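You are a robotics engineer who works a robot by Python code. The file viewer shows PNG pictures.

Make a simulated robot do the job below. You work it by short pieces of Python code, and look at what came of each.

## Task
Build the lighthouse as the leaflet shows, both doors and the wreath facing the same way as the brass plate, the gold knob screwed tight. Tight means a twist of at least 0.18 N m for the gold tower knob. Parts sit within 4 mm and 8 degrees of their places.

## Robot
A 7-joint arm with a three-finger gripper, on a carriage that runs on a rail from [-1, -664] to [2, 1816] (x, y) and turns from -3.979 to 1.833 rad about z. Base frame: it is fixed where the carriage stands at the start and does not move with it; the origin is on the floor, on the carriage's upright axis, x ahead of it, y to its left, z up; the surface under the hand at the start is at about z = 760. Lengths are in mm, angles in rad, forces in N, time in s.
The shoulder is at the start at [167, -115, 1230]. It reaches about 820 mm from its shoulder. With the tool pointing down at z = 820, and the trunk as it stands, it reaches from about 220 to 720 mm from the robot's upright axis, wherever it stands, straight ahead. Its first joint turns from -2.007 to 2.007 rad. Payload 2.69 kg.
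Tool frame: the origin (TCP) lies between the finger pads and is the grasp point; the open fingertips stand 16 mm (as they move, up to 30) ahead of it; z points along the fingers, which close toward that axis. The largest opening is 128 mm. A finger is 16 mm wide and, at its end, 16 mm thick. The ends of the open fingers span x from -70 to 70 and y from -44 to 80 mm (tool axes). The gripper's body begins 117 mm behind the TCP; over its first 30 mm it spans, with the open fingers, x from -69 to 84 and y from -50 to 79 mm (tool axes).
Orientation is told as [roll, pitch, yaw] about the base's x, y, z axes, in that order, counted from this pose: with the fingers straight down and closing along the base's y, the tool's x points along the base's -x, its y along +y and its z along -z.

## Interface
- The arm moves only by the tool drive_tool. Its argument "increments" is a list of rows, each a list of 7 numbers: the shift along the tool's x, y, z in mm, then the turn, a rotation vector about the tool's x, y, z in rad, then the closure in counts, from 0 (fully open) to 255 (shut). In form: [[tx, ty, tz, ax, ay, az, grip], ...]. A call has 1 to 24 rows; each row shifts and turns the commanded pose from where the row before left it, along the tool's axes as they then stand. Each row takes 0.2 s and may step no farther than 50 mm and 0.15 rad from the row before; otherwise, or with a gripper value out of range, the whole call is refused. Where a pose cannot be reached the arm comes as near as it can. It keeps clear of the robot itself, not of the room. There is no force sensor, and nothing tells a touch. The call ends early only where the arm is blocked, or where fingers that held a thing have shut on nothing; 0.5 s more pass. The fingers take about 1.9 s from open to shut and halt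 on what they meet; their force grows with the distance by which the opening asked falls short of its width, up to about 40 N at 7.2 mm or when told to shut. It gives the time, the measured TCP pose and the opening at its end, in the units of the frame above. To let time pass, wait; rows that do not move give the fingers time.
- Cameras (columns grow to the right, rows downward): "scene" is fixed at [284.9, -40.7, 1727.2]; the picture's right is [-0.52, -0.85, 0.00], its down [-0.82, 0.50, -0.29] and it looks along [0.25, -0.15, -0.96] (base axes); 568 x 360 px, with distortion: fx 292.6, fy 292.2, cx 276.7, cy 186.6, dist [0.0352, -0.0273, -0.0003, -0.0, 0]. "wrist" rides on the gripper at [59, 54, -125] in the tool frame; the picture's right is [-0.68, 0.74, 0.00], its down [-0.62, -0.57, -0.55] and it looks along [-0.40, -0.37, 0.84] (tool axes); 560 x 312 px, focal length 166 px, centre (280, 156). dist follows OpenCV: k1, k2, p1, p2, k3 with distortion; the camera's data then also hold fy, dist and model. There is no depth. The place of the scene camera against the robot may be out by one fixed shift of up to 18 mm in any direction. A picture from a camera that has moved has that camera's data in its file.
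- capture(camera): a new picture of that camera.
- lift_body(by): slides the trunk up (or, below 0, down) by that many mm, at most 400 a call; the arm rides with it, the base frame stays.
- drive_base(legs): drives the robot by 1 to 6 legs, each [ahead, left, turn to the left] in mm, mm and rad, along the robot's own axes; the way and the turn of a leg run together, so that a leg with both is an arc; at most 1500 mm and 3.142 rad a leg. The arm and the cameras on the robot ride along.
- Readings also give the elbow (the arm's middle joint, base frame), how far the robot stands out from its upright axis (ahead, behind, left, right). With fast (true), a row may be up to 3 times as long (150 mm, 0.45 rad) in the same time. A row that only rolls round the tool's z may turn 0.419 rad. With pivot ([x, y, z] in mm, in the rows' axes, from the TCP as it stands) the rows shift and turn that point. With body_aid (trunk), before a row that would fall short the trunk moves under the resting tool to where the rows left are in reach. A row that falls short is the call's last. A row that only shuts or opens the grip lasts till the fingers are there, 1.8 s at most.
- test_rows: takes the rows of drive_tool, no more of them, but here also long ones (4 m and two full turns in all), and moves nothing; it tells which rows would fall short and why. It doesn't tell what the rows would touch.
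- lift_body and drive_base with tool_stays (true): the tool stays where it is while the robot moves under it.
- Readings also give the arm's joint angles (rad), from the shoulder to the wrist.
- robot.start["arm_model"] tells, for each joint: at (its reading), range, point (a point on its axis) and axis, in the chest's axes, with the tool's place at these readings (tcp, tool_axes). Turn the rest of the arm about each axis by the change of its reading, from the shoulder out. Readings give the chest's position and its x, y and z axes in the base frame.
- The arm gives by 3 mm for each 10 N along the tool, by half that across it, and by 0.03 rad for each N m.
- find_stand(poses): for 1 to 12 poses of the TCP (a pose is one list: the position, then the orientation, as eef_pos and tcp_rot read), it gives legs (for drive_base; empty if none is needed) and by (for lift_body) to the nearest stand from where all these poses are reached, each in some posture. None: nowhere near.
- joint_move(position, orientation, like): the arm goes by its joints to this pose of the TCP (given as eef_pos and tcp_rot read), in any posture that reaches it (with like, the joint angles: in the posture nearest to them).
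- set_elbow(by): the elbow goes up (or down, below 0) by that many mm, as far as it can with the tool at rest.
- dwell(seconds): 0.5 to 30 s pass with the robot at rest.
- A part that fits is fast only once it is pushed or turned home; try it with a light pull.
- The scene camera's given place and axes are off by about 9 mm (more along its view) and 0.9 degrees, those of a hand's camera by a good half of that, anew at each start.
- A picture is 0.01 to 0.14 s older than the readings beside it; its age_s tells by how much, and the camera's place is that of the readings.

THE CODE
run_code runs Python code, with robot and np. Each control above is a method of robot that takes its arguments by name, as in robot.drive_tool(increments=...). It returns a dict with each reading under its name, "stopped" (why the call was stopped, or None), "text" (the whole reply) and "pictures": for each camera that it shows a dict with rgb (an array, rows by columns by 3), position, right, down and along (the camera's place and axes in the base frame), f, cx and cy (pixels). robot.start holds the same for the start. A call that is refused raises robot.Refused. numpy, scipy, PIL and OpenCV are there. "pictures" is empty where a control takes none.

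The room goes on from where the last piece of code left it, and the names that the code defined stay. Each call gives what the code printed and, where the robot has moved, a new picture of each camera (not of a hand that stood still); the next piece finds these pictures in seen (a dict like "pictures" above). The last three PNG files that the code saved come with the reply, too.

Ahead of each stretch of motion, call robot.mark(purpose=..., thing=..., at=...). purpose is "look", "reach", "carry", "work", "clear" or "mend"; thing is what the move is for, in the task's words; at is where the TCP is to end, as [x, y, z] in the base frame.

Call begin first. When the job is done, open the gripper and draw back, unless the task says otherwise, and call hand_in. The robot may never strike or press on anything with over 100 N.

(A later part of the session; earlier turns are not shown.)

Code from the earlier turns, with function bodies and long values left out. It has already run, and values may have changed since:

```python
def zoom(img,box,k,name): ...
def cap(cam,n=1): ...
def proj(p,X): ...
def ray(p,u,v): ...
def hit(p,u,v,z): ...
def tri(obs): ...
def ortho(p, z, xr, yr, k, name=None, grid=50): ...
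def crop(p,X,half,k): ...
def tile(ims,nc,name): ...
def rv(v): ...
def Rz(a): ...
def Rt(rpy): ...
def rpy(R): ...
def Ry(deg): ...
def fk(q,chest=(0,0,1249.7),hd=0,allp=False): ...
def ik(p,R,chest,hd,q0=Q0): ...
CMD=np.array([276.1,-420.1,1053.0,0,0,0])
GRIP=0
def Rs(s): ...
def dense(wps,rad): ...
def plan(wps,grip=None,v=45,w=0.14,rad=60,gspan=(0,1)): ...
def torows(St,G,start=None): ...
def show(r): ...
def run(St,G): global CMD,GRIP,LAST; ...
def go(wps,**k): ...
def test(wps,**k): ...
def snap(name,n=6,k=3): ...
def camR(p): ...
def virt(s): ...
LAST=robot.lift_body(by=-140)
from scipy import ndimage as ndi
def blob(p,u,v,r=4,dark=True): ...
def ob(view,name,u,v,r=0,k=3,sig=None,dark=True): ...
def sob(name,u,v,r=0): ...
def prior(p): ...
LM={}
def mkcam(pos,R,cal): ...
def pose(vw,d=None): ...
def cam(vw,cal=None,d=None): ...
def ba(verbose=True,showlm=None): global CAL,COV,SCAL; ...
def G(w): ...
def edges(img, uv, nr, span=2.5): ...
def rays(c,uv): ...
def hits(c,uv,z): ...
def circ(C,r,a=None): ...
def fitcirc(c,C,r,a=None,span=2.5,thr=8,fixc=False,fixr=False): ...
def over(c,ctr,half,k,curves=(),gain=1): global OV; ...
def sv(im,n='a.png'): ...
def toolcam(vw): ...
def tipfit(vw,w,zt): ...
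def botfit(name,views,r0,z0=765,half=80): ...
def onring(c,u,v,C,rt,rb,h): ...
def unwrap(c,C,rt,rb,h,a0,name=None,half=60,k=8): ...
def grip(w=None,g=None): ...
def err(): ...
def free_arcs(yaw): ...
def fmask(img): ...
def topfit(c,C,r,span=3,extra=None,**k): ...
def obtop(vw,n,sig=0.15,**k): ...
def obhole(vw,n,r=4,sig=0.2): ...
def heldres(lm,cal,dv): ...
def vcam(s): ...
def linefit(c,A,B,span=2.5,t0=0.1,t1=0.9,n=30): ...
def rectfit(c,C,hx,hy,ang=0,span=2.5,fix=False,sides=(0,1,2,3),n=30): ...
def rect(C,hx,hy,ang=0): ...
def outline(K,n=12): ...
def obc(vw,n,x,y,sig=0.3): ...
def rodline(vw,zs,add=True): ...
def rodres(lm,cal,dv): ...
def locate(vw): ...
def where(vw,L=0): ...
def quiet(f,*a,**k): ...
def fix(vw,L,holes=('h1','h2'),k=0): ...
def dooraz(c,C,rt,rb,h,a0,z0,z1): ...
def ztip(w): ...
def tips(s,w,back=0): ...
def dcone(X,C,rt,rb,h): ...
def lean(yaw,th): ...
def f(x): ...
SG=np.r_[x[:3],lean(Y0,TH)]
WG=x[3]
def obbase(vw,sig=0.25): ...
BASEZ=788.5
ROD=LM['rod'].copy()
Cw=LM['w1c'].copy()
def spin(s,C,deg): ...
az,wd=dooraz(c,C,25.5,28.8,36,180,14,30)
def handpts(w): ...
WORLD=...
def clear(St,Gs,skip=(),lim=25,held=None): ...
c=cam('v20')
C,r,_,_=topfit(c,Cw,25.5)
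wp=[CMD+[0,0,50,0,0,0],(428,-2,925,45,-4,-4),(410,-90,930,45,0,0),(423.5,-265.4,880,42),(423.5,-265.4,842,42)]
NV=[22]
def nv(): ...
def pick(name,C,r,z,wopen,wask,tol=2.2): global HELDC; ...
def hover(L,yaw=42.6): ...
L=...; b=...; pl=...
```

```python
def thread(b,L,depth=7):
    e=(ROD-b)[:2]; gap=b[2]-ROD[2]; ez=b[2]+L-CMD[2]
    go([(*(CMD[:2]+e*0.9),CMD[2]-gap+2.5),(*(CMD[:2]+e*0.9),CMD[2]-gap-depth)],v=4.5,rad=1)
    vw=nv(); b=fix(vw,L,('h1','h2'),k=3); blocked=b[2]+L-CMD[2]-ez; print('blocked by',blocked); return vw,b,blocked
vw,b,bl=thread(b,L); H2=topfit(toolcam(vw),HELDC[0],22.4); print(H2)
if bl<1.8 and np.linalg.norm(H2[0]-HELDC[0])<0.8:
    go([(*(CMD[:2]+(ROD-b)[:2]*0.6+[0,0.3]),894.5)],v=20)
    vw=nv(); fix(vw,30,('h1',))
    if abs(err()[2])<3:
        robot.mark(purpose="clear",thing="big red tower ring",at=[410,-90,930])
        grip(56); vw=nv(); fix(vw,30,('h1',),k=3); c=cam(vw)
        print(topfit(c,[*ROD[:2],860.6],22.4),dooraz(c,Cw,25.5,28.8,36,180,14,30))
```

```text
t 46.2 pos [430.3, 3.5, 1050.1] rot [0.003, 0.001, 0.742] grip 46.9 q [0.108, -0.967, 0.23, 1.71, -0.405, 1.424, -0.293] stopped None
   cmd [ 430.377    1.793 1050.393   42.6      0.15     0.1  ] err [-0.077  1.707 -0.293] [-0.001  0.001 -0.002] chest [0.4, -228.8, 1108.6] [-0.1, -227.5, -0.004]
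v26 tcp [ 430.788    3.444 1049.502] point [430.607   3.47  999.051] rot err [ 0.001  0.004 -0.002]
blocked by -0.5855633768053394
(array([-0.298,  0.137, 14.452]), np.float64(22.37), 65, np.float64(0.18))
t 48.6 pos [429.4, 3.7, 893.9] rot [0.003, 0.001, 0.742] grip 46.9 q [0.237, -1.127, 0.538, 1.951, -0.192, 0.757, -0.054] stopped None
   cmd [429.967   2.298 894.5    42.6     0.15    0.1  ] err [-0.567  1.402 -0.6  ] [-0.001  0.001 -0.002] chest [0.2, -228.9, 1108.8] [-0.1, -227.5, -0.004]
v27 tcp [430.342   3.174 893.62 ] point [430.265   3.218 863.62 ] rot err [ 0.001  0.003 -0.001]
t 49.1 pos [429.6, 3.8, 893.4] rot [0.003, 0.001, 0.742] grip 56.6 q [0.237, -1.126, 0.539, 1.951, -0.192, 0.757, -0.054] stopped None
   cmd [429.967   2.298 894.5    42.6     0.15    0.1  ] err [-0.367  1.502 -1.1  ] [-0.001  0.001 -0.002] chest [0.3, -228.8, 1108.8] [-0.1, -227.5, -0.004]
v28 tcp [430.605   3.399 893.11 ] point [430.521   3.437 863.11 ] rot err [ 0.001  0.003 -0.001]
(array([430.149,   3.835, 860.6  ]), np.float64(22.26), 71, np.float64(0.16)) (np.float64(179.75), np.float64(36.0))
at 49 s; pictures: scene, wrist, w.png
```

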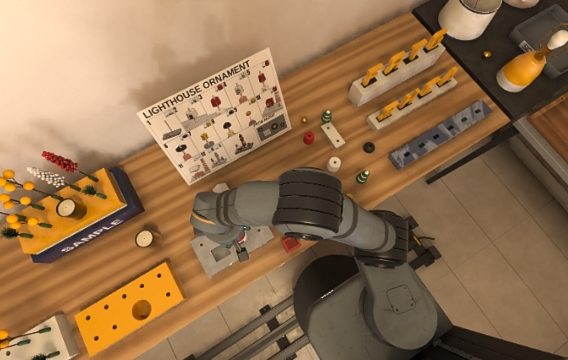

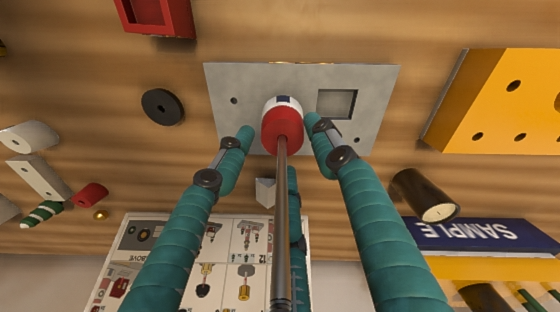

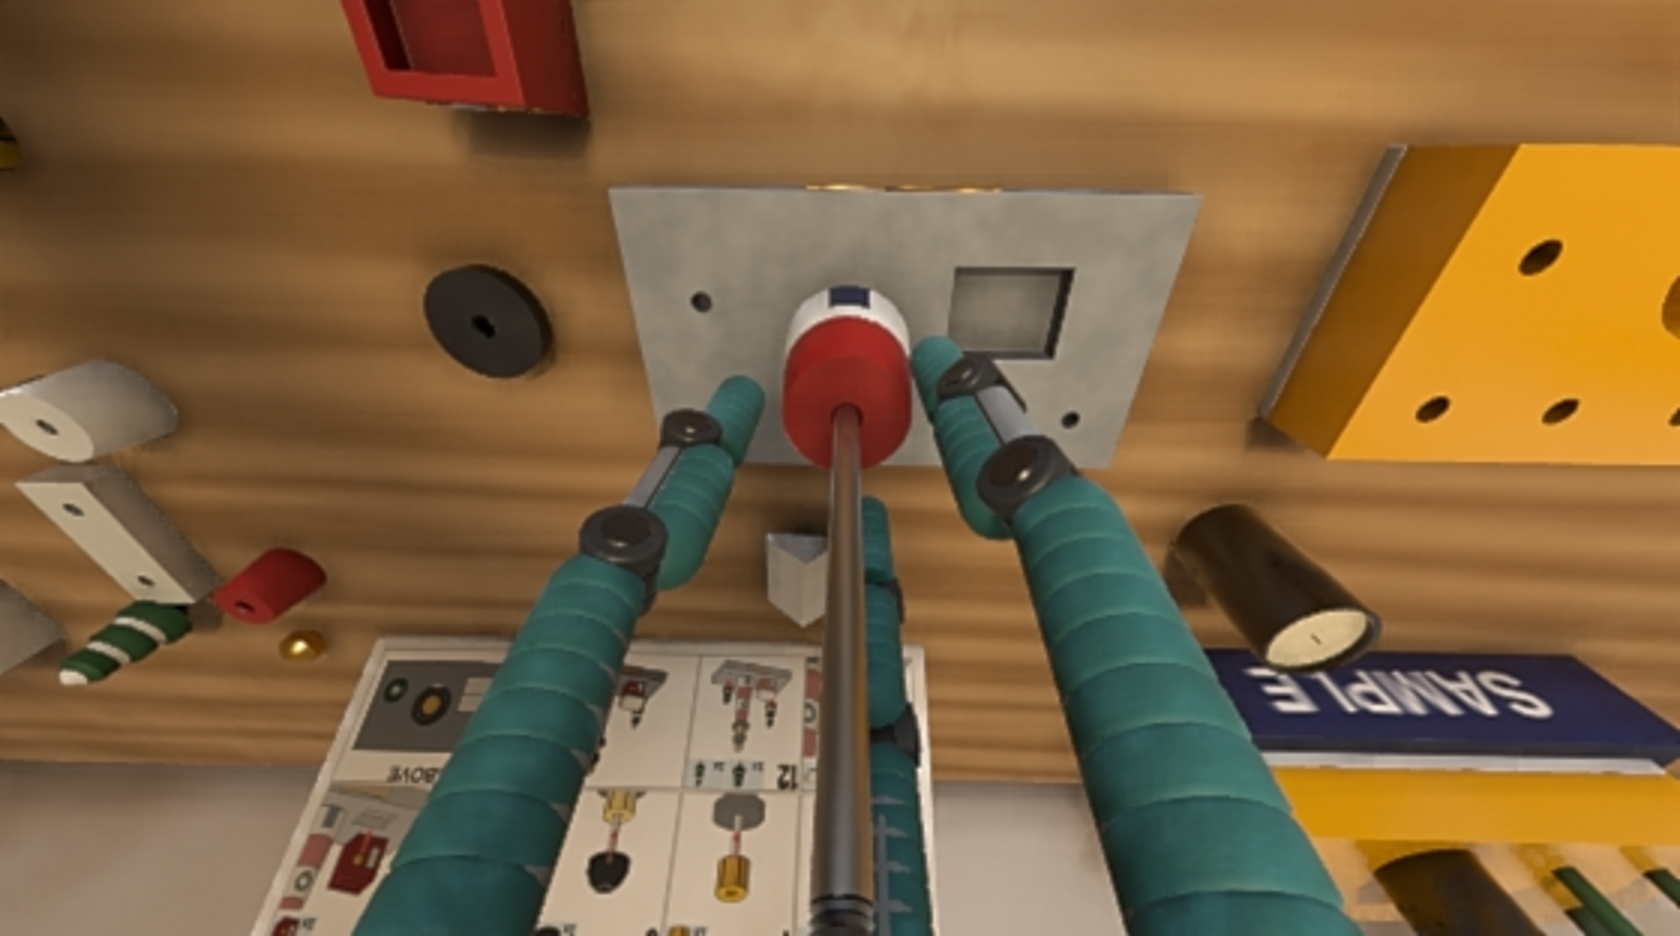

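```python
WORLD['s2']=(430,3.8,25.5,824,860.6)
def T3(l): 
    X,e=tri([(cam(v),u/3-.5,w/3-.5) for v,u,w in l]); print(X.round(1),e); return X
print('t1 apex'); T3([('v21',14,342),('v10',88,131),('v11',83,202),('v13',33,203),('v1',527,49)])
print('t2 apex'); T3([('v3',611,590),('v14',165,611),('v16',51,678),('v10',322,475),('v1',682,461)])
print('cap top'); T3([('v3',364,298),('v21',198,469),('v1',521,248),('v10',168,260)])
print('knob'); T3([('v3',760,557),('v21',630,723),('v14',362,591),('v16',296,642),('v1',784,453),('v17',475,517)])
print('house top corners')
T3([('v9',1504,598),('v7',1428,543),('v10',620,51),('v11',595,123),('v14',481,108),('v16',371,91),('v21',1298,122),('v17',328,100)])
T3([('v9',1413,688),('v7',1352,631),('v10',697,54),('v11',673,126),('v14',590,113),('v16',523,102),('v21',1495,133),('v17',455,105)])
T3([('v9',1617,601),('v7',1531,546),('v11',582,41),('v13',566,33)])
T3([('v9',1512,689),('v7',1445,633),('v11',666,44),('v13',654,37)])
unwrap(cam('v0'),LM['w2'],19.6,22.6,36,230,'a.png',half=70,k=6)
tile([over(cam(v),LM['w2']-[0,0,18],22,10) for v in('v0','v21','v3')],3,'b.png')
```

```text
t1 apex
[ 379.7 -450.1  861.8] [array([-0.2,  0.2]), array([-0.4, -0.4]), array([-0.2, -0.2]), array([0.2, 0.1]), array([0.3, 0.5])]
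t2 apex
[ 632.8 -479.1  834.9] [array([-0.1,  0.1]), array([0.1, 0.1]), array([-0.7,  0.4]), array([ 0.6, -0.4]), array([-0.2,  0.1])]
cap top
[ 462.6 -550.2  787.9] [array([-0.8, -0.2]), array([0. , 0.6]), array([0. , 0.3]), array([ 0.5, -0.4])]
knob
[ 677.5 -413.4  771.3] [array([ 0.2, -0.7]), array([ 0.2, -0.8]), array([-0. ,  0.2]), array([-0.4,  0.4]), array([-0.1,  0.3]), array([-0.1,  0.2])]
house top corners
[ 337.3 -154.2  814.1] [array([-1.5,  0.3]), array([-0.7,  0.3]), array([-0.8, -0.3]), array([-0.1, -0.1]), array([-0.3, -0.1]), array([ 0.5, -0.3]), array([-0.1, -0.4]), array([-0.1,  0.1])]
[ 339.3 -105.9  814.4] [array([-0.4, -0.1]), array([ 1., -0.]), array([0.6, 0.2]), array([-0.2,  0.5]), array([1.3, 0.5]), array([-0.7, -0.5]), array([-0.5, -0.8]), array([-1.3, -0. ])]
[ 298.2 -152.   813.7] [array([-0.1,  0. ]), array([-0.1,  0. ]), array([-0.2, -0. ]), array([ 0.1, -0. ])]
[ 299.7 -103.3  813.5] [array([0.2, 0. ]), array([ 0.6, -0.1]), array([-0.1,  0.3]), array([0.6, 0.1])]
at 49 s; pictures: a.png, b.png
```

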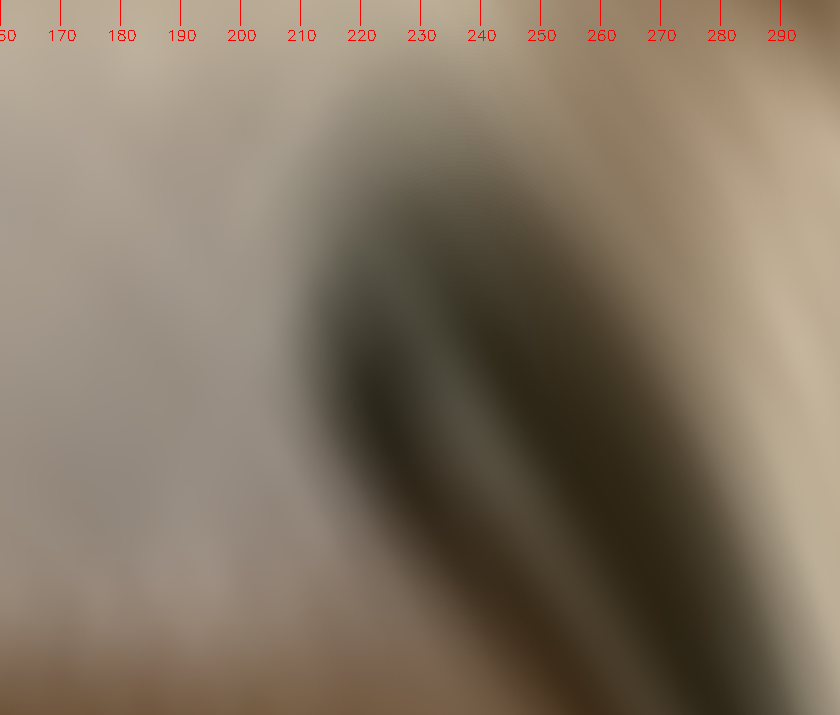

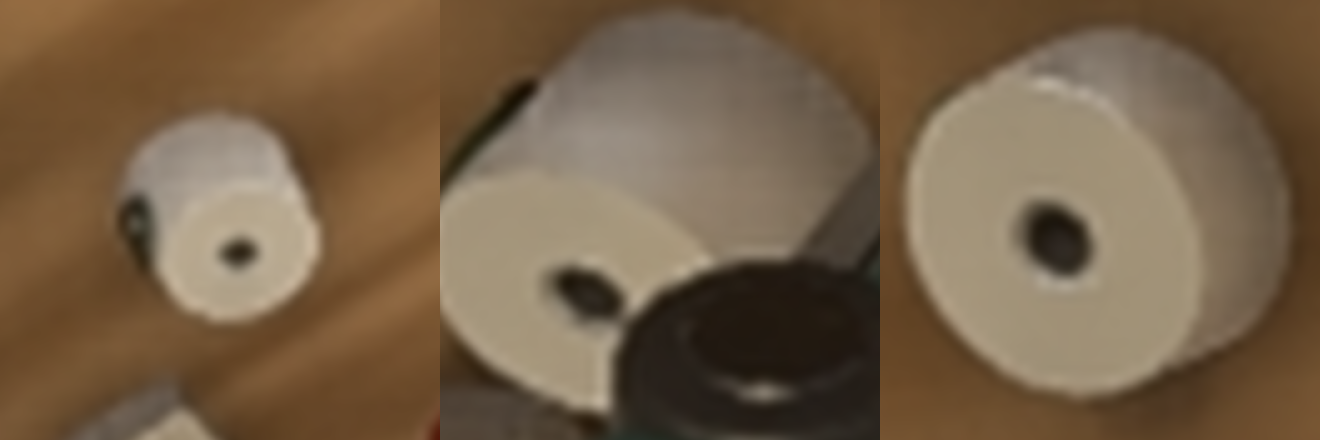

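```python
WORLD.update(t1=(379.7,-450,19,762,862),t2=(632.8,-479,17,762,835),cap=(462.6,-550.2,20,762,790),knob=(677.5,-413.4,12,762,785),house=(318.6,-128.8,32,762,814),bl1=(539,-464.5,28,762,782.5),bl2=(599,-464.5,28,762,782.5),bl3=(569,-464.5,21,762,782.5))
wp=[(429,0,925),(408,-80,932,45),(473.7,-404,900,95,0,0),(473.7,-404,842,96)]
pl=plan(wp,grip=G(66),v=42,rad=[14,50,45],gspan=(0,0.4))
if clear(*pl,skip=['s1','s2'])>3:
    robot.mark(purpose="reach",thing="white tower ring with the wreath",at=[473.7,-404,810])
    run(*pl); vw=nv(); fix(vw,0,(),k=3); c=cam(vw); C,r,n,e=topfit(c,LM['w2'],19.5); print(C,r,n,e)
    sv(over(c,C-[0,0,10],30,14,[circ(C,r)],gain=1.3))
```

```text
14 rows, clearance {'rod': (8.7, 0), 'w2': (20.9, 13)}
t 52.5 pos [473.5, -403.1, 843.1] rot [-0.002, 0.001, 1.67] grip 64.3 q [0.981, -0.85, 0.634, 2.077, -0.131, 0.497, -1.927] stopped None
   cmd [ 473.7 -404.   842.    96.     0.     0. ] err [-0.2  0.9  1.1] [-0.001 -0.002 -0.006] chest [0.2, -228.8, 1108.8] [-0.1, -227.5, -0.004]
v29 tcp [ 472.677 -403.426  842.962] point [ 472.677 -403.426  842.962] rot err [-0.002 -0.002 -0.005]
[ 473.894 -403.969  798.708] 19.65 90 0.11
at 52 s; pictures: scene, wrist, w.png, a.png
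```

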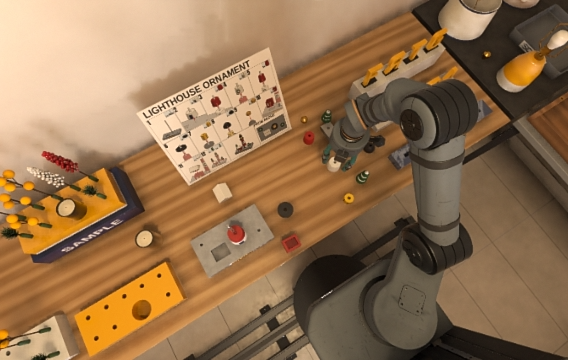

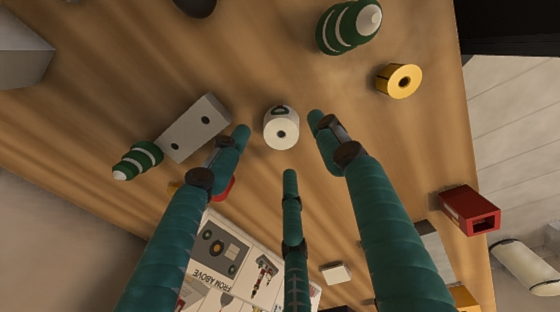

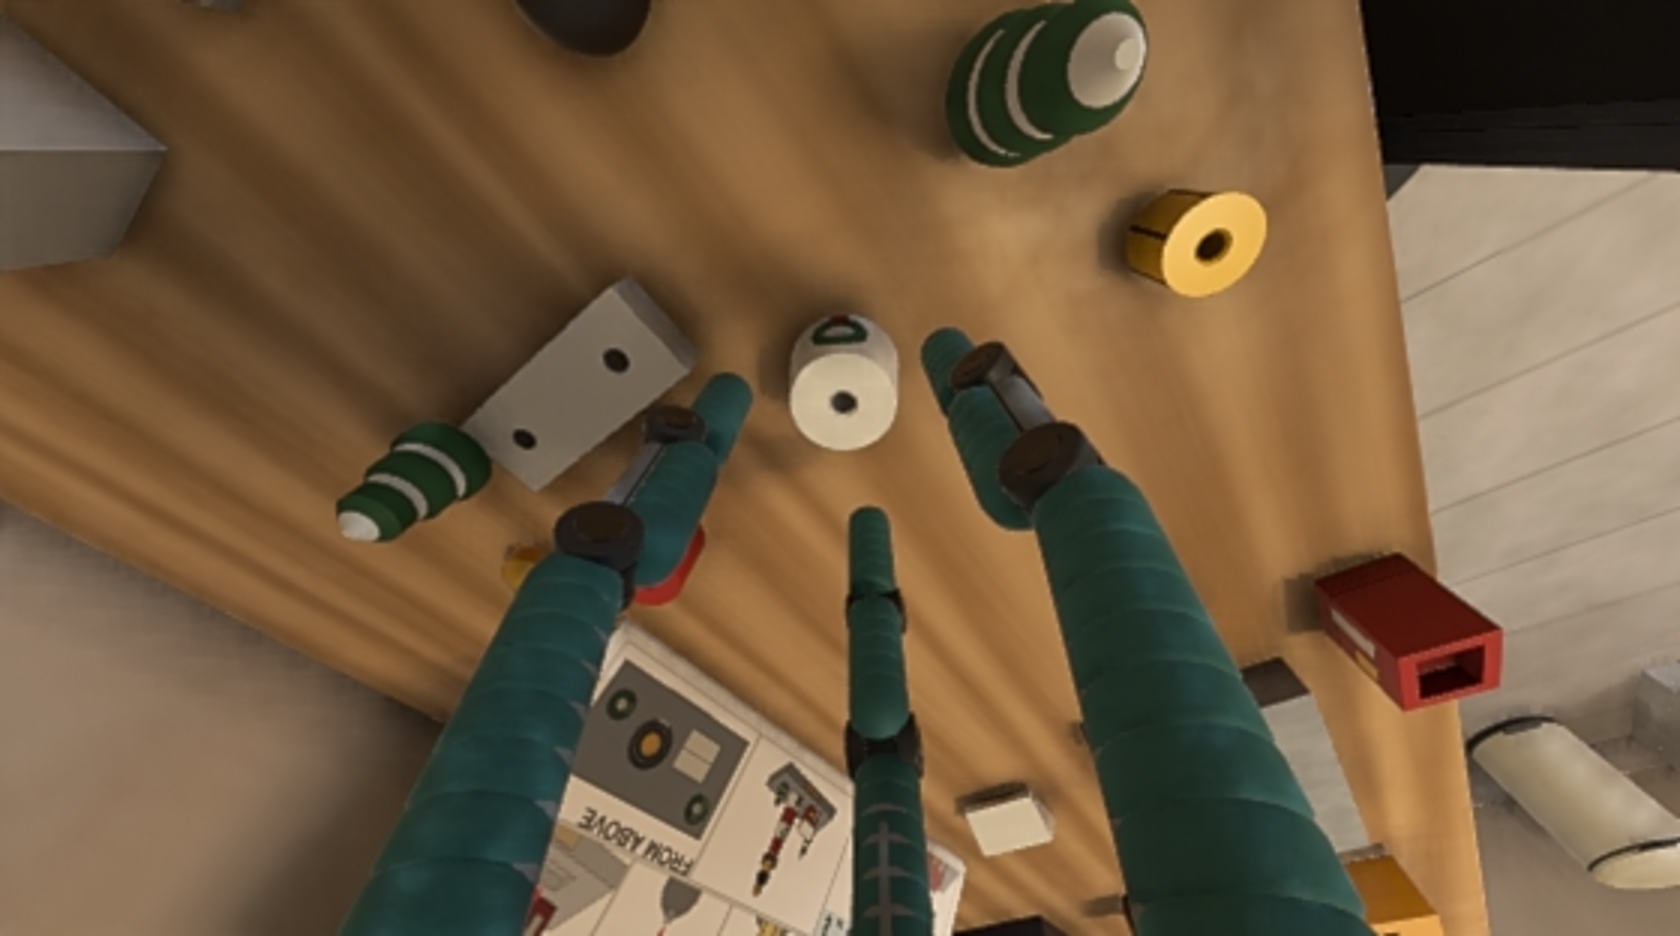

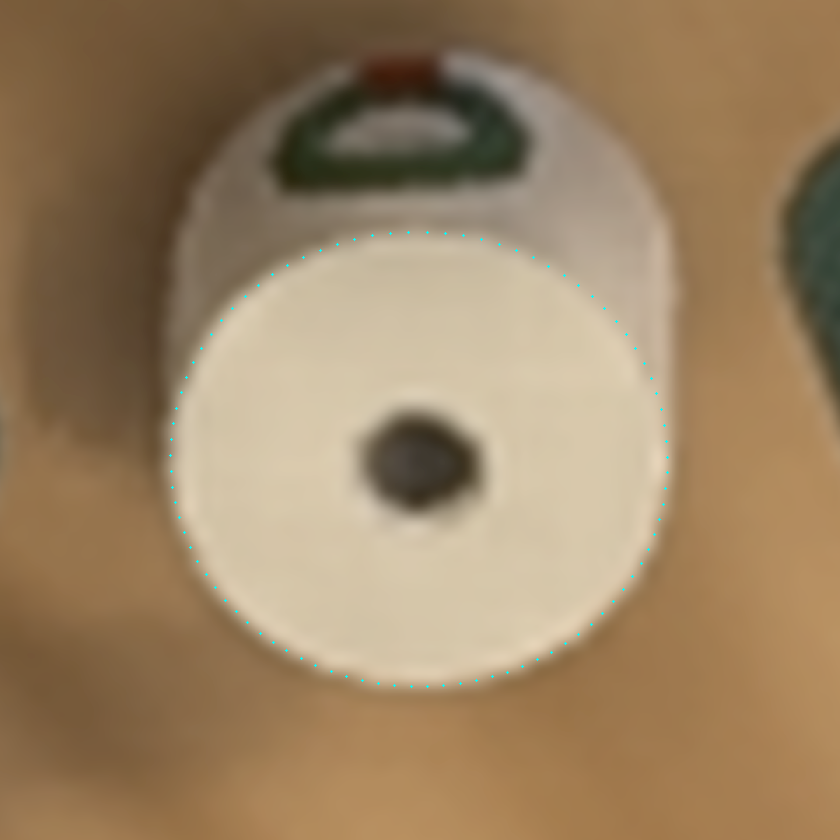

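```python
def wreathaz(c,C,a0):
    a=np.arange(a0-55,a0+55,0.25); pr=0
    for z in np.arange(9,26,1.):
        uv=proj(c,circ(C-[0,0,z],20.3+3.1*z/36,a)); pr=pr+ndi.map_coordinates(c['rgb'][...,2].astype(float),[uv[:,1],uv[:,0]],order=3)
    g=np.gradient(ndi.gaussian_filter1d(np.log(pr),5)); l=a[np.argmin(g*(a<a0-10))]; r=a[np.argmax(g*(a>a0+10))]; return (l+r)/2,r-l
ok=pick('w2',np.array([474.2,-404.3,798.5]),19.5,808,56,37.5); print(ok)
vw='v%d'%NV[0]; c=cam(vw); C,r,n,e=topfit(c,[474,-404,798.5],19.5); az,wd=wreathaz(c,C,237); print(az,wd)
unwrap(c,C,20.3,23.4,36,237,'a.png',half=70,k=6)
```

```text
t 53.8 pos [474.1, -403.5, 809.3] rot [0.002, 0.002, 1.677] grip 56.0 q [0.983, -0.852, 0.742, 2.063, -0.103, 0.389, -1.902] stopped None
   cmd [ 474.2 -404.3  808.    96.     0.     0. ] err [-0.1  0.8  1.3] [-0.002  0.002  0.001] chest [0.4, -228.9, 1108.8] [-0.1, -227.5, -0.004]
[ 474.99  -404.106  798.5  ] 19.69 90 0.1 [ 474.696 -403.707  808.821]
t 55.0 pos [474.0, -403.5, 809.4] rot [0.0, 0.002, 1.677] grip 41.9 q [0.983, -0.853, 0.742, 2.065, -0.103, 0.389, -1.904] stopped None
   cmd [ 474.2 -404.3  808.    96.     0.     0. ] err [-0.2  0.8  1.4] [-0.002 -0.     0.001] chest [0.3, -228.9, 1108.8] [-0.1, -227.5, -0.004]
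in hand (array([-0.384, -0.119, 10.324]), np.float64(19.62), 88, np.float64(0.11))
v31 tcp [ 474.313 -403.555  808.824] point [ 474.313 -403.555  808.824] rot err [-0.001  0.     0.002]
True
241.0 53.0
at 55 s; pictures: scene, wrist, w.png, a.png
```

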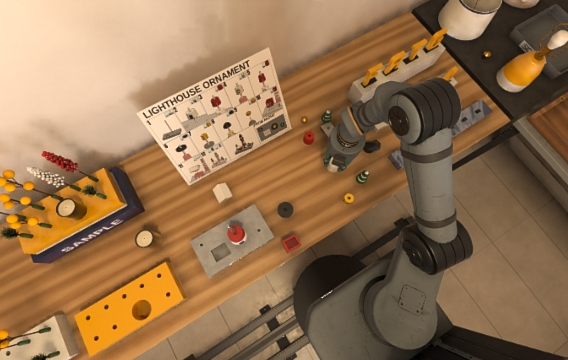

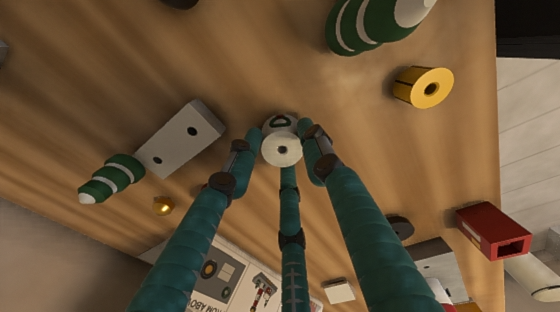

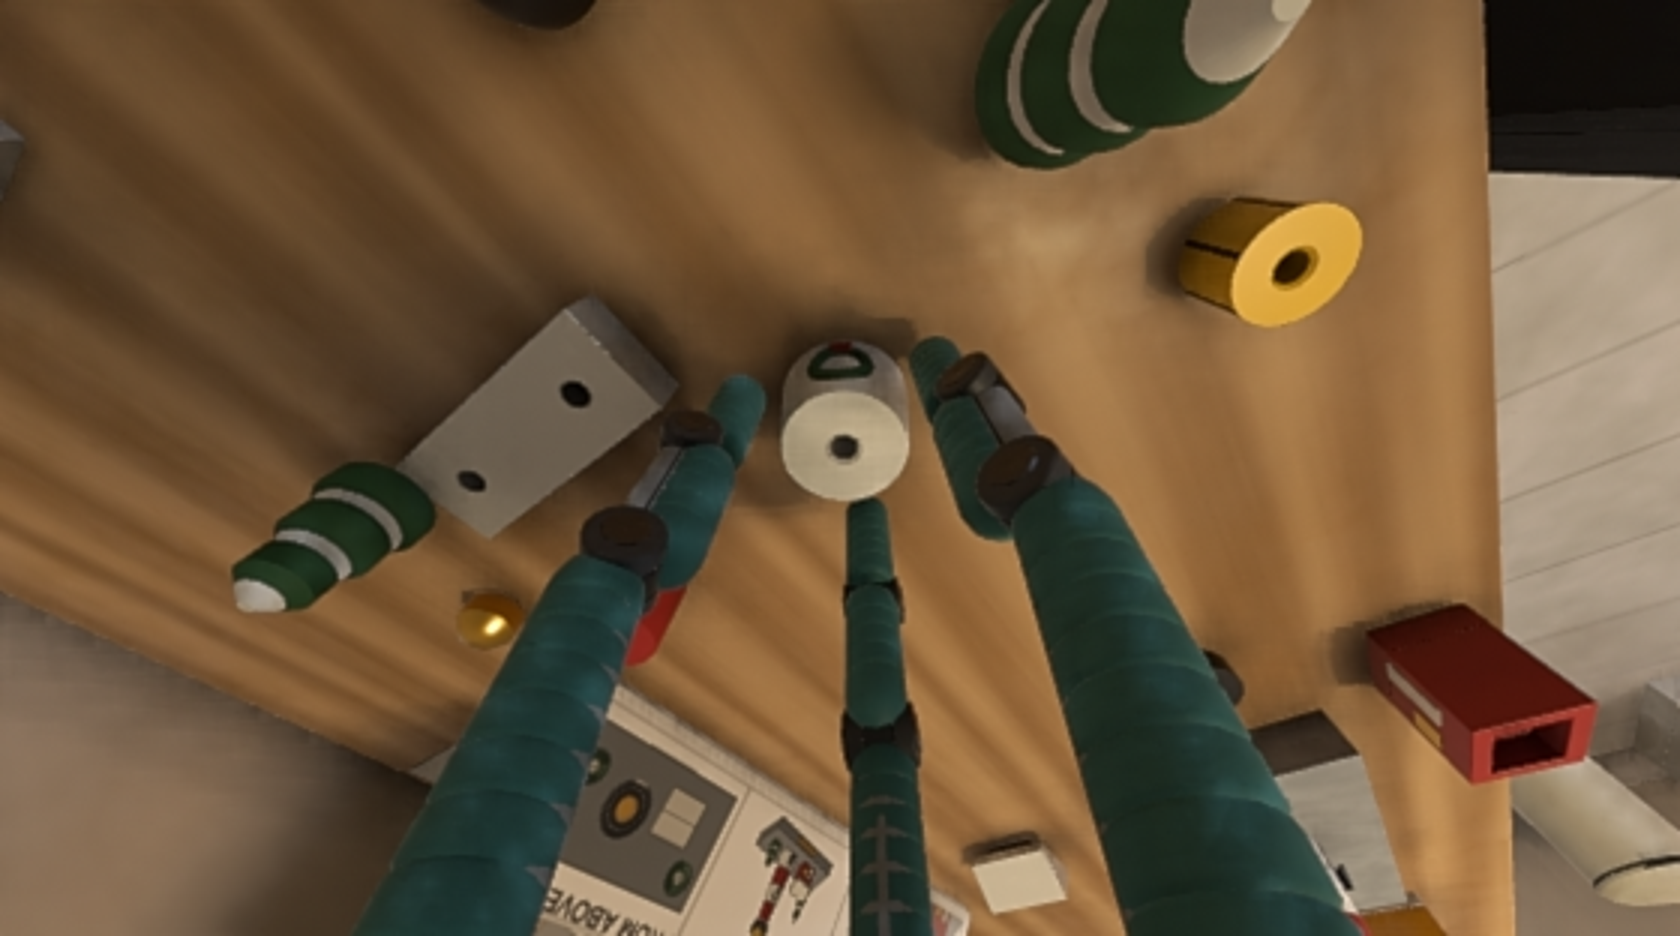

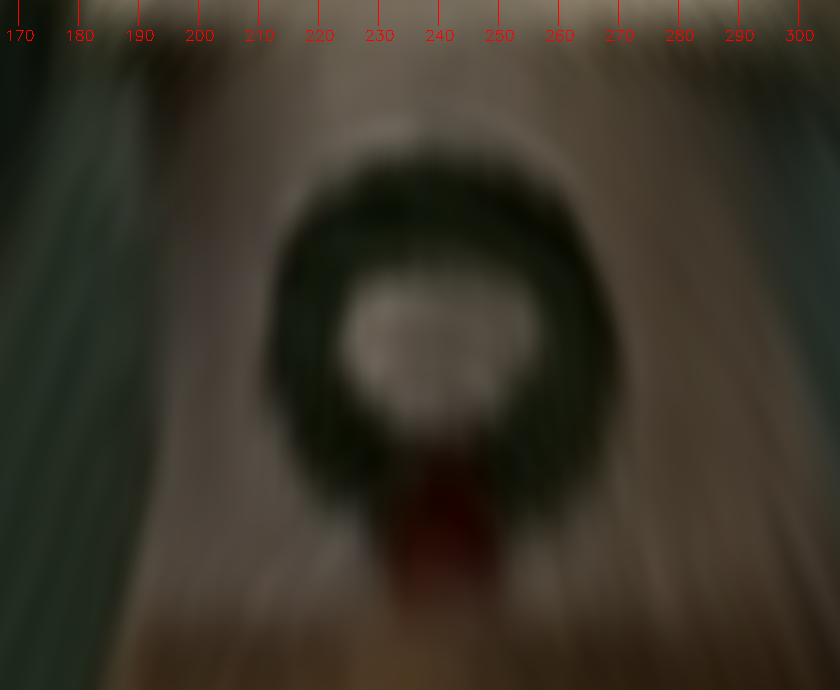

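```python
def discpts(z0,z1,r):
    return np.array([[rr*np.cos(a),rr*np.sin(a),z,0] for z in(z0,z1) for rr in(0,r/3,2*r/3,r) for a in np.arange(0,6.28,.4)])
def hover(L,yaw=42.6): return (ROD[0]+0.1,ROD[1]-1.7,ROD[2]+L+7,yaw,0.1,0.05)
def carry(name,thing,h_,r,yaw,ztop,via=None):
    global L,b
    L=HELDC[0][2]+h_; h=hover(L,yaw); s=CMD.copy(); zc=h[2]+24
    robot.mark(purpose="carry",thing=thing,at=[430,4,float(ztop+L)])
    d=(np.array(h[:2])-s[:2]); d/=np.linalg.norm(d)
    wp=via or [(s[0]+2*d[0],s[1]+2*d[1],s[2]+85,s[3]+(yaw-s[3])*0.06),(h[0]-85*d[0],h[1]-85*d[1],zc,s[3]+(yaw-s[3])*0.9)]
    pl=plan(wp+[(h[0],h[1],zc,*h[3:]),h],rad=[50]*(len(wp)-1)+[60,12],v=44)
    assert clear(*pl,skip=[name],held=discpts(L-h_,L,r+3.2))>4
    run(*pl); WORLD.pop(name); vw=nv(); b=fix(vw,L,('h1','h2','bl1','bl2'),k=3); H=topfit(toolcam(vw),HELDC[0],r); print(H,ROD-b)
    assert np.linalg.norm(H[0]-HELDC[0])<0.8 and np.linalg.norm((ROD-b)[:2])<2.5 and LAST['grip_width']>128*(1-GRIP/255)+1.2
    C,rr,n,e=topfit(cam(vw),Cw,25.5,extra=np.arange(130,231,4),fixr=True)
def seat(r,ztop):
    global b
    vw,b,bl=thread(b,L); H=topfit(toolcam(vw),HELDC[0],r); print(H)
    assert bl<1.8 and np.linalg.norm(H[0]-HELDC[0])<0.9
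    xy=CMD[:2]+(ROD-b)[:2]*0.6+[0,0.4]
    St,Gs=plan([(*xy,ztop+L+6)],v=20); St=np.vstack([St,St[-1]-[0,0,4,0,0,0],St[-1]-[0,0,6.3,0,0,0]]); run(St,np.r_[Gs,Gs[-1],Gs[-1]])
    vw=nv(); fix(vw,L,('h1',),k=3); return vw
carry('w2',"white tower ring with the wreath",36,19.6,35.6,860.6)
vw=seat(19.6,860.6); c=cam(vw); C,r,n,e=topfit(c,[*ROD[:2],896.6],19.6); print(C,r,wreathaz(c,C,180),dooraz(c,Cw,25.5,28.8,36,180,14,30))
```

```text
15 rows, clearance {'rod': (6.9, 14)}
t 58.5 pos [430.3, 3.8, 1059.3] rot [-0.002, 0.0, 0.621] grip 41.9 q [0.098, -0.96, 0.22, 1.684, -0.428, 1.47, -0.183] stopped None
   cmd [ 430.023    2.113 1059.961   35.6      0.1      0.05 ] err [ 0.277  1.687 -0.661] [-0.003 -0.002 -0.   ] chest [0.2, -228.9, 1108.3] [-0.1, -227.5, -0.004]
v32 tcp [ 430.67     4.077 1058.768] point [ 430.701    3.962 1012.444] rot err [-0.002 -0.001 -0.001]
(array([-0.336, -0.21 , 10.324]), np.float64(19.63), 65, np.float64(0.11)) [-0.778 -0.149 -5.807]
t 59.8 pos [430.4, 3.1, 1047.5] rot [-0.003, 0.001, 0.622] grip 41.9 q [0.108, -0.972, 0.23, 1.721, -0.405, 1.41, -0.159] stopped None
   cmd [ 429.323    1.978 1047.153   35.6      0.1      0.05 ] err [1.077 1.122 0.347] [-0.005 -0.002  0.001] chest [0.3, -228.8, 1108.3] [-0.1, -227.5, -0.004]
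v33 tcp [ 430.217    3.649 1046.503] point [ 430.264    3.527 1000.179] rot err [-0.003 -0.001 -0.   ]
blocked by 0.542301184691496
(array([-0.362, -0.179, 10.324]), np.float64(19.65), 65, np.float64(0.11))
t 62.2 pos [430.2, 3.7, 908.4] rot [-0.001, 0.001, 0.622] grip 41.9 q [0.237, -1.131, 0.506, 1.939, -0.215, 0.812, 0.063] stopped None
   cmd [429.119   2.55  906.624  35.6     0.1     0.05 ] err [1.081 1.15  1.776] [-0.003 -0.001  0.001] chest [0.3, -228.8, 1108.6] [-0.1, -227.5, -0.004]
v34 tcp [430.189   3.193 907.061] point [430.174   3.056 860.738] rot err [-0.003  0.    -0.   ]
[430.708   3.22  896.6  ] 19.64 (np.float64(180.125), np.float64(54.25)) (np.float64(179.0), np.float64(36.0))
at 62 s; pictures: scene, wrist, w.png
```

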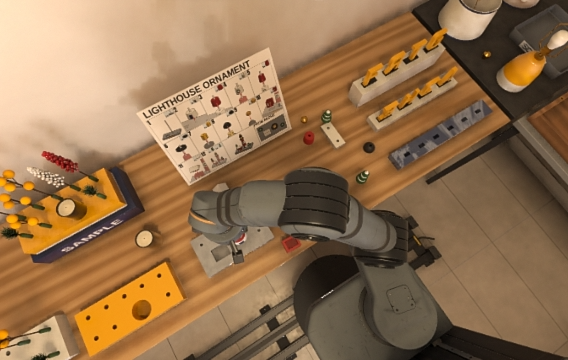

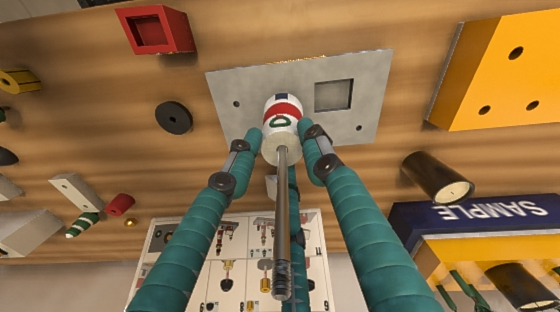

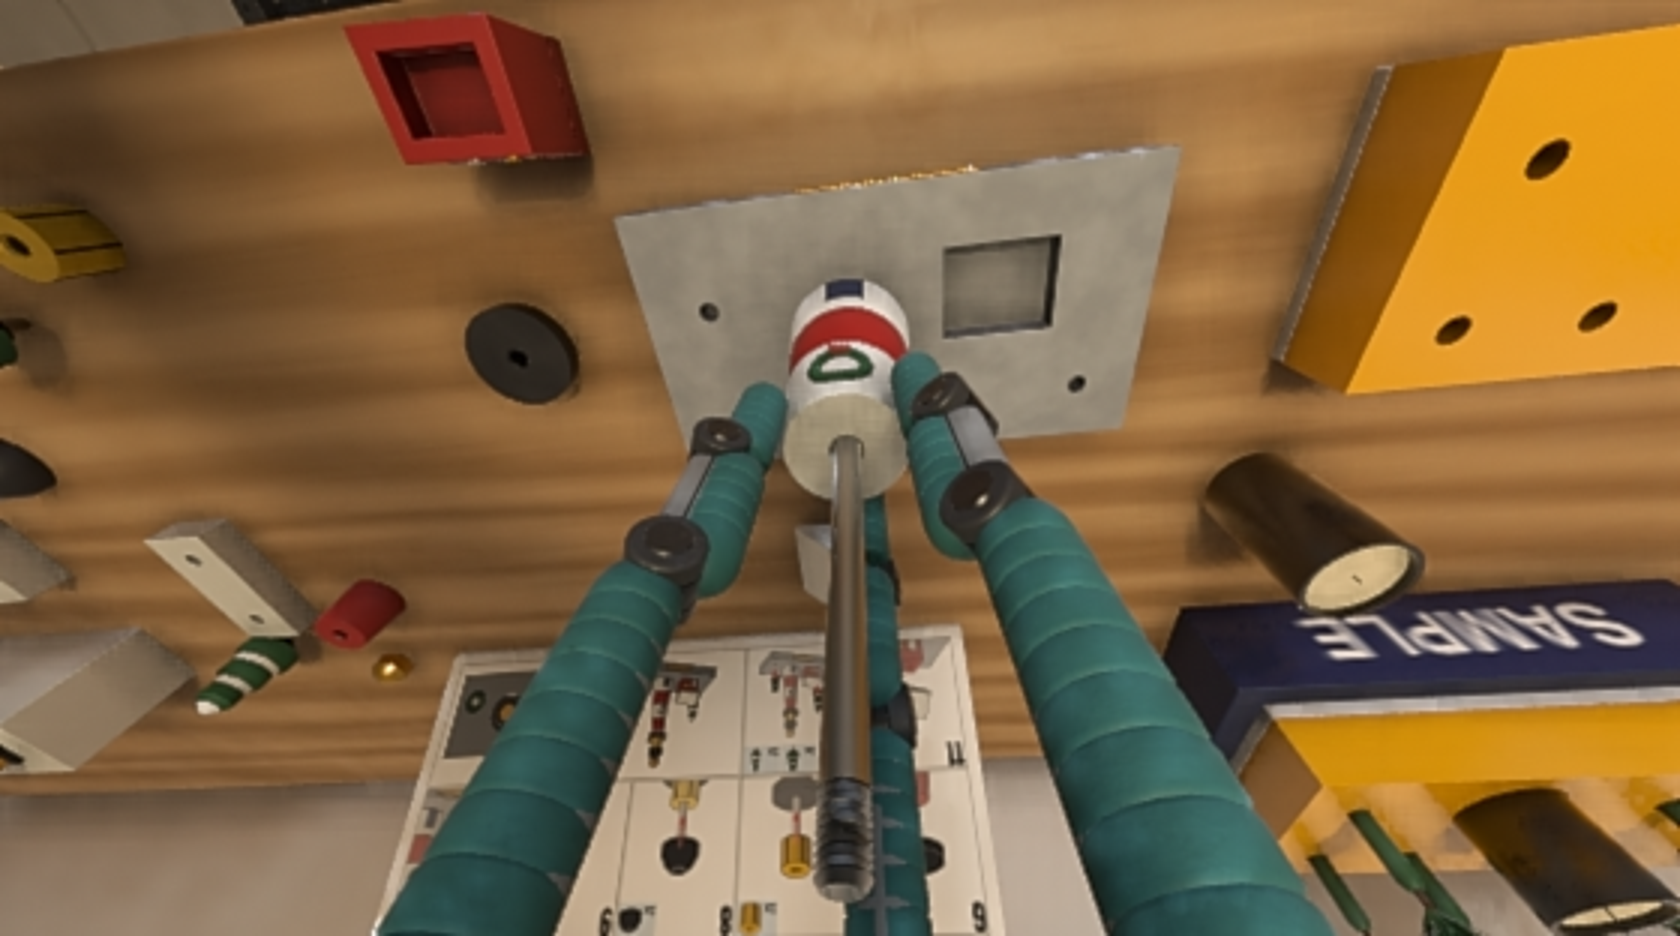

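```python
robot.mark(purpose="clear",thing="white tower ring with the wreath",at=[405,-70,948])
grip(56); vw=nv(); fix(vw,0); c=cam(vw); C,r,n,e=topfit(c,[*ROD[:2],896.6],19.6); az,_=wreathaz(c,C,180); print(C,r,az)
assert abs(az-180)<3.5
WORLD['s3']=(430,3.8,22.5,860,896.6)
wp=[(429,1,942),(408,-70,950,42),(603.6,-384.2,895,42.6,0,0),(603.6,-384.2,842)]
pl=plan(wp,grip=G(58),v=44,rad=[14,45,45],gspan=(0,0.4))
if clear(*pl,skip=['s1','s2'])>3:
    robot.mark(purpose="reach",thing="small red tower ring",at=[603.6,-384.2,808])
    run(*pl); vw=nv(); fix(vw,0,(),k=3); c=cam(vw); C,r,n,e=topfit(c,[603.6,-384.2,798.5],16.5); print(C,r,n,e)
```

```text
t 63.0 pos [430.8, 2.7, 906.5] rot [-0.001, 0.001, 0.622] grip 55.8 q [0.237, -1.133, 0.51, 1.941, -0.213, 0.806, 0.065] stopped None
   cmd [429.119   2.55  906.624  35.6     0.1     0.05 ] err [ 1.681  0.15  -0.124] [-0.003 -0.001  0.001] chest [0.3, -228.9, 1108.6] [-0.1, -227.5, -0.004]
v35 tcp [429.973   3.185 905.938] point [429.973   3.185 905.938] rot err [-0.003  0.    -0.   ]
[430.477   3.346 896.6  ] 19.58 180.375
14 rows, clearance {'rod': (15.5, 1), 's3': (4.6, 0), 'r2': (20.1, 13)}
t 66.4 pos [603.8, -384.2, 844.5] rot [-0.005, -0.002, 0.741] grip 58.7 q [0.693, -0.565, 0.862, 1.529, -0.229, 0.869, -1.098] stopped None
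   cmd [ 603.6 -384.2  842.    42.6    0.     0. ] err [0.2 0.  2.5] [-0.002 -0.005 -0.003] chest [0.3, -228.8, 1108.6] [-0.1, -227.5, -0.004]
v36 tcp [ 603.513 -384.552  843.508] point [ 603.513 -384.552  843.508] rot err [-0.002 -0.005 -0.002]
[ 604.426 -384.637  798.5  ] 16.45 90 0.12
at 66 s; pictures: scene, wrist, w.png
```

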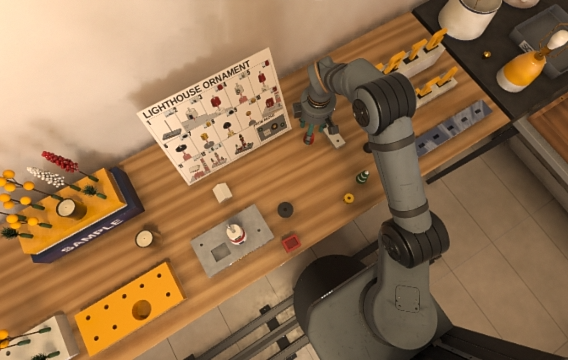

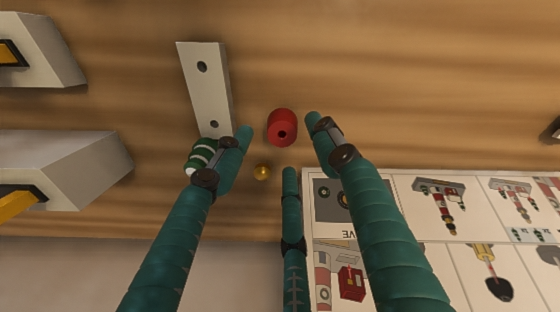

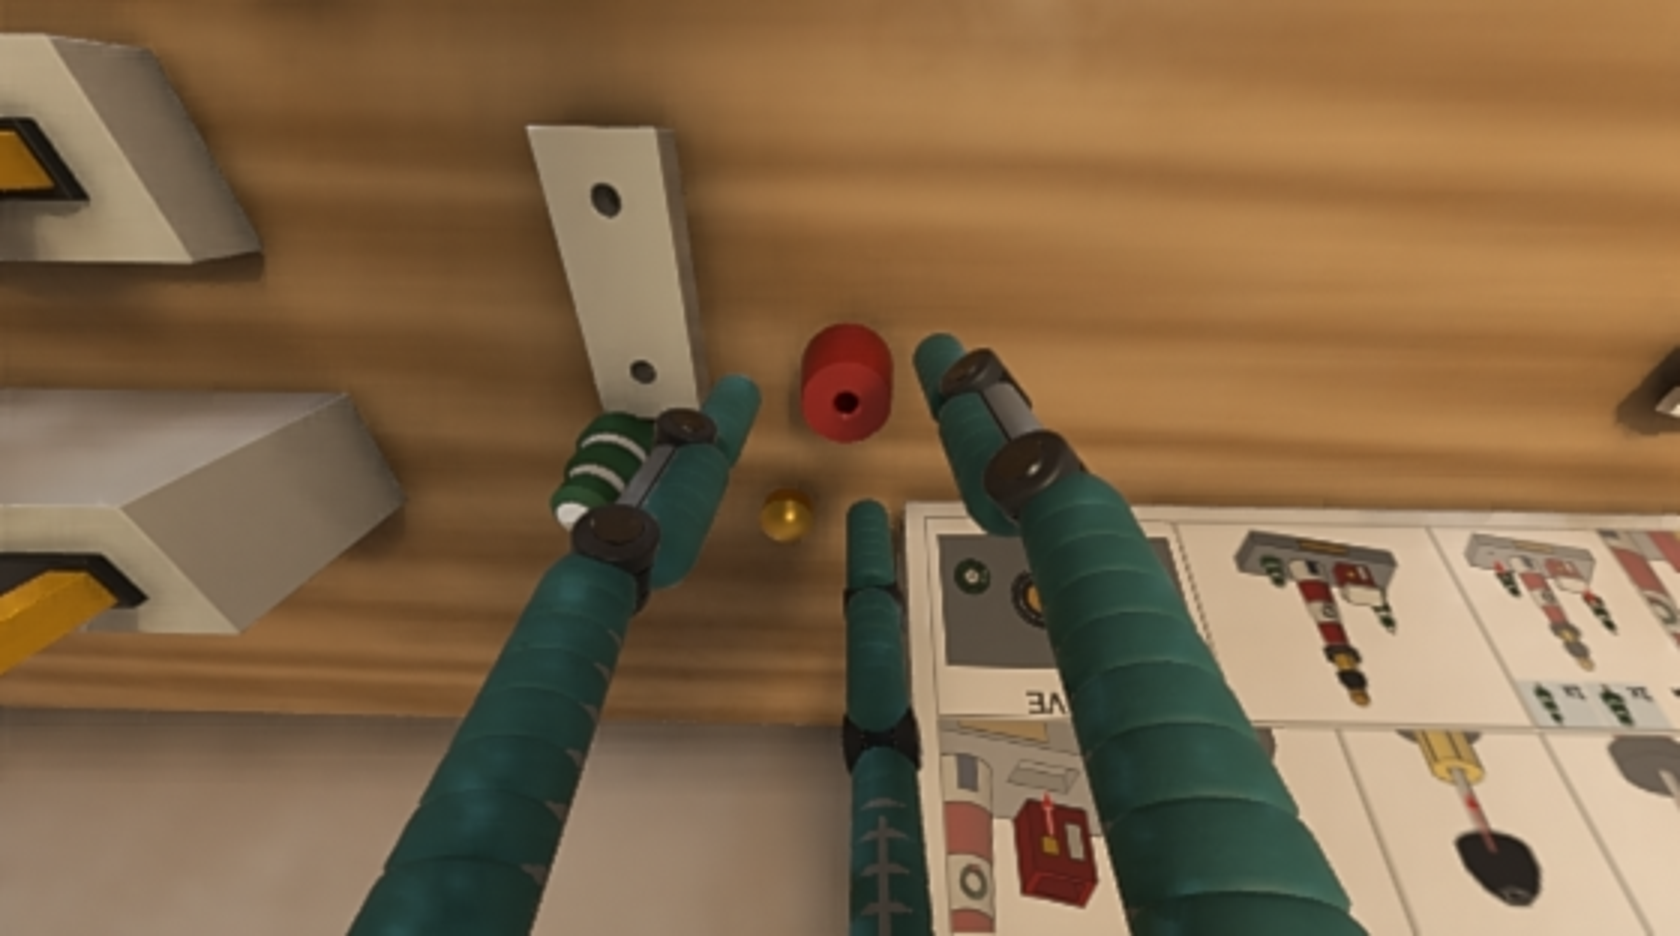

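```python
assert pick('r2',np.array([604.4,-384.6,798.5]),16.5,807,50,31.5)
carry('r2',"small red tower ring",36,16.5,42.6,896.6)
vw=seat(16.5,896.6); c=cam(vw); print(topfit(c,[*ROD[:2],932.6],16.5),wreathaz(c,np.array([430.4,3.4,896.6]),180))
```

```text
t 67.7 pos [604.8, -383.5, 809.7] rot [-0.003, 0.0, 0.741] grip 49.8 q [0.689, -0.562, 0.948, 1.517, -0.206, 0.784, -1.073] stopped None
   cmd [ 604.4 -384.6  807.    42.6    0.     0. ] err [0.4 1.1 2.7] [-0.002 -0.002 -0.003] chest [0.3, -228.9, 1108.6] [-0.1, -227.5, -0.004]
[ 604.263 -383.725  798.5  ] 16.38 89 0.18 [ 605.137 -383.427  808.333]
t 68.8 pos [604.4, -384.5, 809.3] rot [-0.003, 0.0, 0.741] grip 35.9 q [0.691, -0.564, 0.946, 1.522, -0.204, 0.782, -1.073] stopped None
   cmd [ 604.4 -384.6  807.    42.6    0.     0. ] err [0.  0.1 2.3] [-0.002 -0.002 -0.003] chest [0.3, -228.9, 1108.6] [-0.1, -227.5, -0.004]
in hand (array([-0.405,  0.01 , 10.176]), np.float64(16.4), 69, np.float64(0.1))
v38 tcp [ 603.945 -384.002  808.676] point [ 603.945 -384.002  808.676] rot err [-0.001 -0.002 -0.002]
15 rows, clearance {'bl2': (22.1, 0), 'rod': (6.9, 14)}
t 72.3 pos [429.2, 3.3, 1060.4] rot [-0.003, 0.0, 0.741] grip 35.9 q [0.103, -0.967, 0.216, 1.686, -0.426, 1.47, -0.302] stopped None
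   cmd [ 430.023    2.113 1059.812   42.6      0.1      0.05 ] err [-0.823  1.187  0.588] [-0.004 -0.003 -0.003] chest [0.3, -228.9, 1108.9] [-0.1, -227.5, -0.004]
v39 tcp [ 429.553    3.677 1060.141] point [ 429.61     3.618 1013.965] rot err [-0.001 -0.001 -0.003]
(array([-0.498, -0.133, 10.176]), np.float64(16.43), 63, np.float64(0.24)) [ 0.313  0.194 -7.329]
t 73.5 pos [430.3, 3.7, 1045.8] rot [-0.003, 0.0, 0.741] grip 35.9 q [0.113, -0.981, 0.234, 1.724, -0.401, 1.4, -0.274] stopped None
   cmd [ 430.305    2.288 1045.484   42.6      0.1      0.05 ] err [-0.005  1.412  0.316] [-0.004 -0.003 -0.003] chest [0.3, -228.9, 1108.9] [-0.1, -227.5, -0.004]
v40 tcp [ 430.173    3.896 1044.737] point [430.252   3.812 998.561] rot err [-0.002 -0.002 -0.001]
blocked by -1.075303778016405
(array([-0.443, -0.089, 10.176]), np.float64(16.38), 63, np.float64(0.15))
t 75.6 pos [431.1, 3.4, 943.8] rot [-0.003, 0.0, 0.741] grip 35.9 q [0.23, -1.122, 0.429, 1.897, -0.255, 0.951, -0.103] stopped None
   cmd [430.108   2.688 942.476  42.6     0.1     0.05 ] err [0.992 0.712 1.324] [-0.004 -0.003 -0.003] chest [-0.0, -228.2, 1110.7] [-0.1, -227.5, -0.004]
v41 tcp [430.385   3.343 942.966] point [430.464   3.271 896.79 ] rot err [-0.002 -0.002 -0.002]
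(array([431.444,   3.068, 932.6  ]), np.float64(16.6), 59, np.float64(0.16)) (np.float64(179.875), np.float64(52.25))
at 76 s; pictures: scene, wrist, w.png
```

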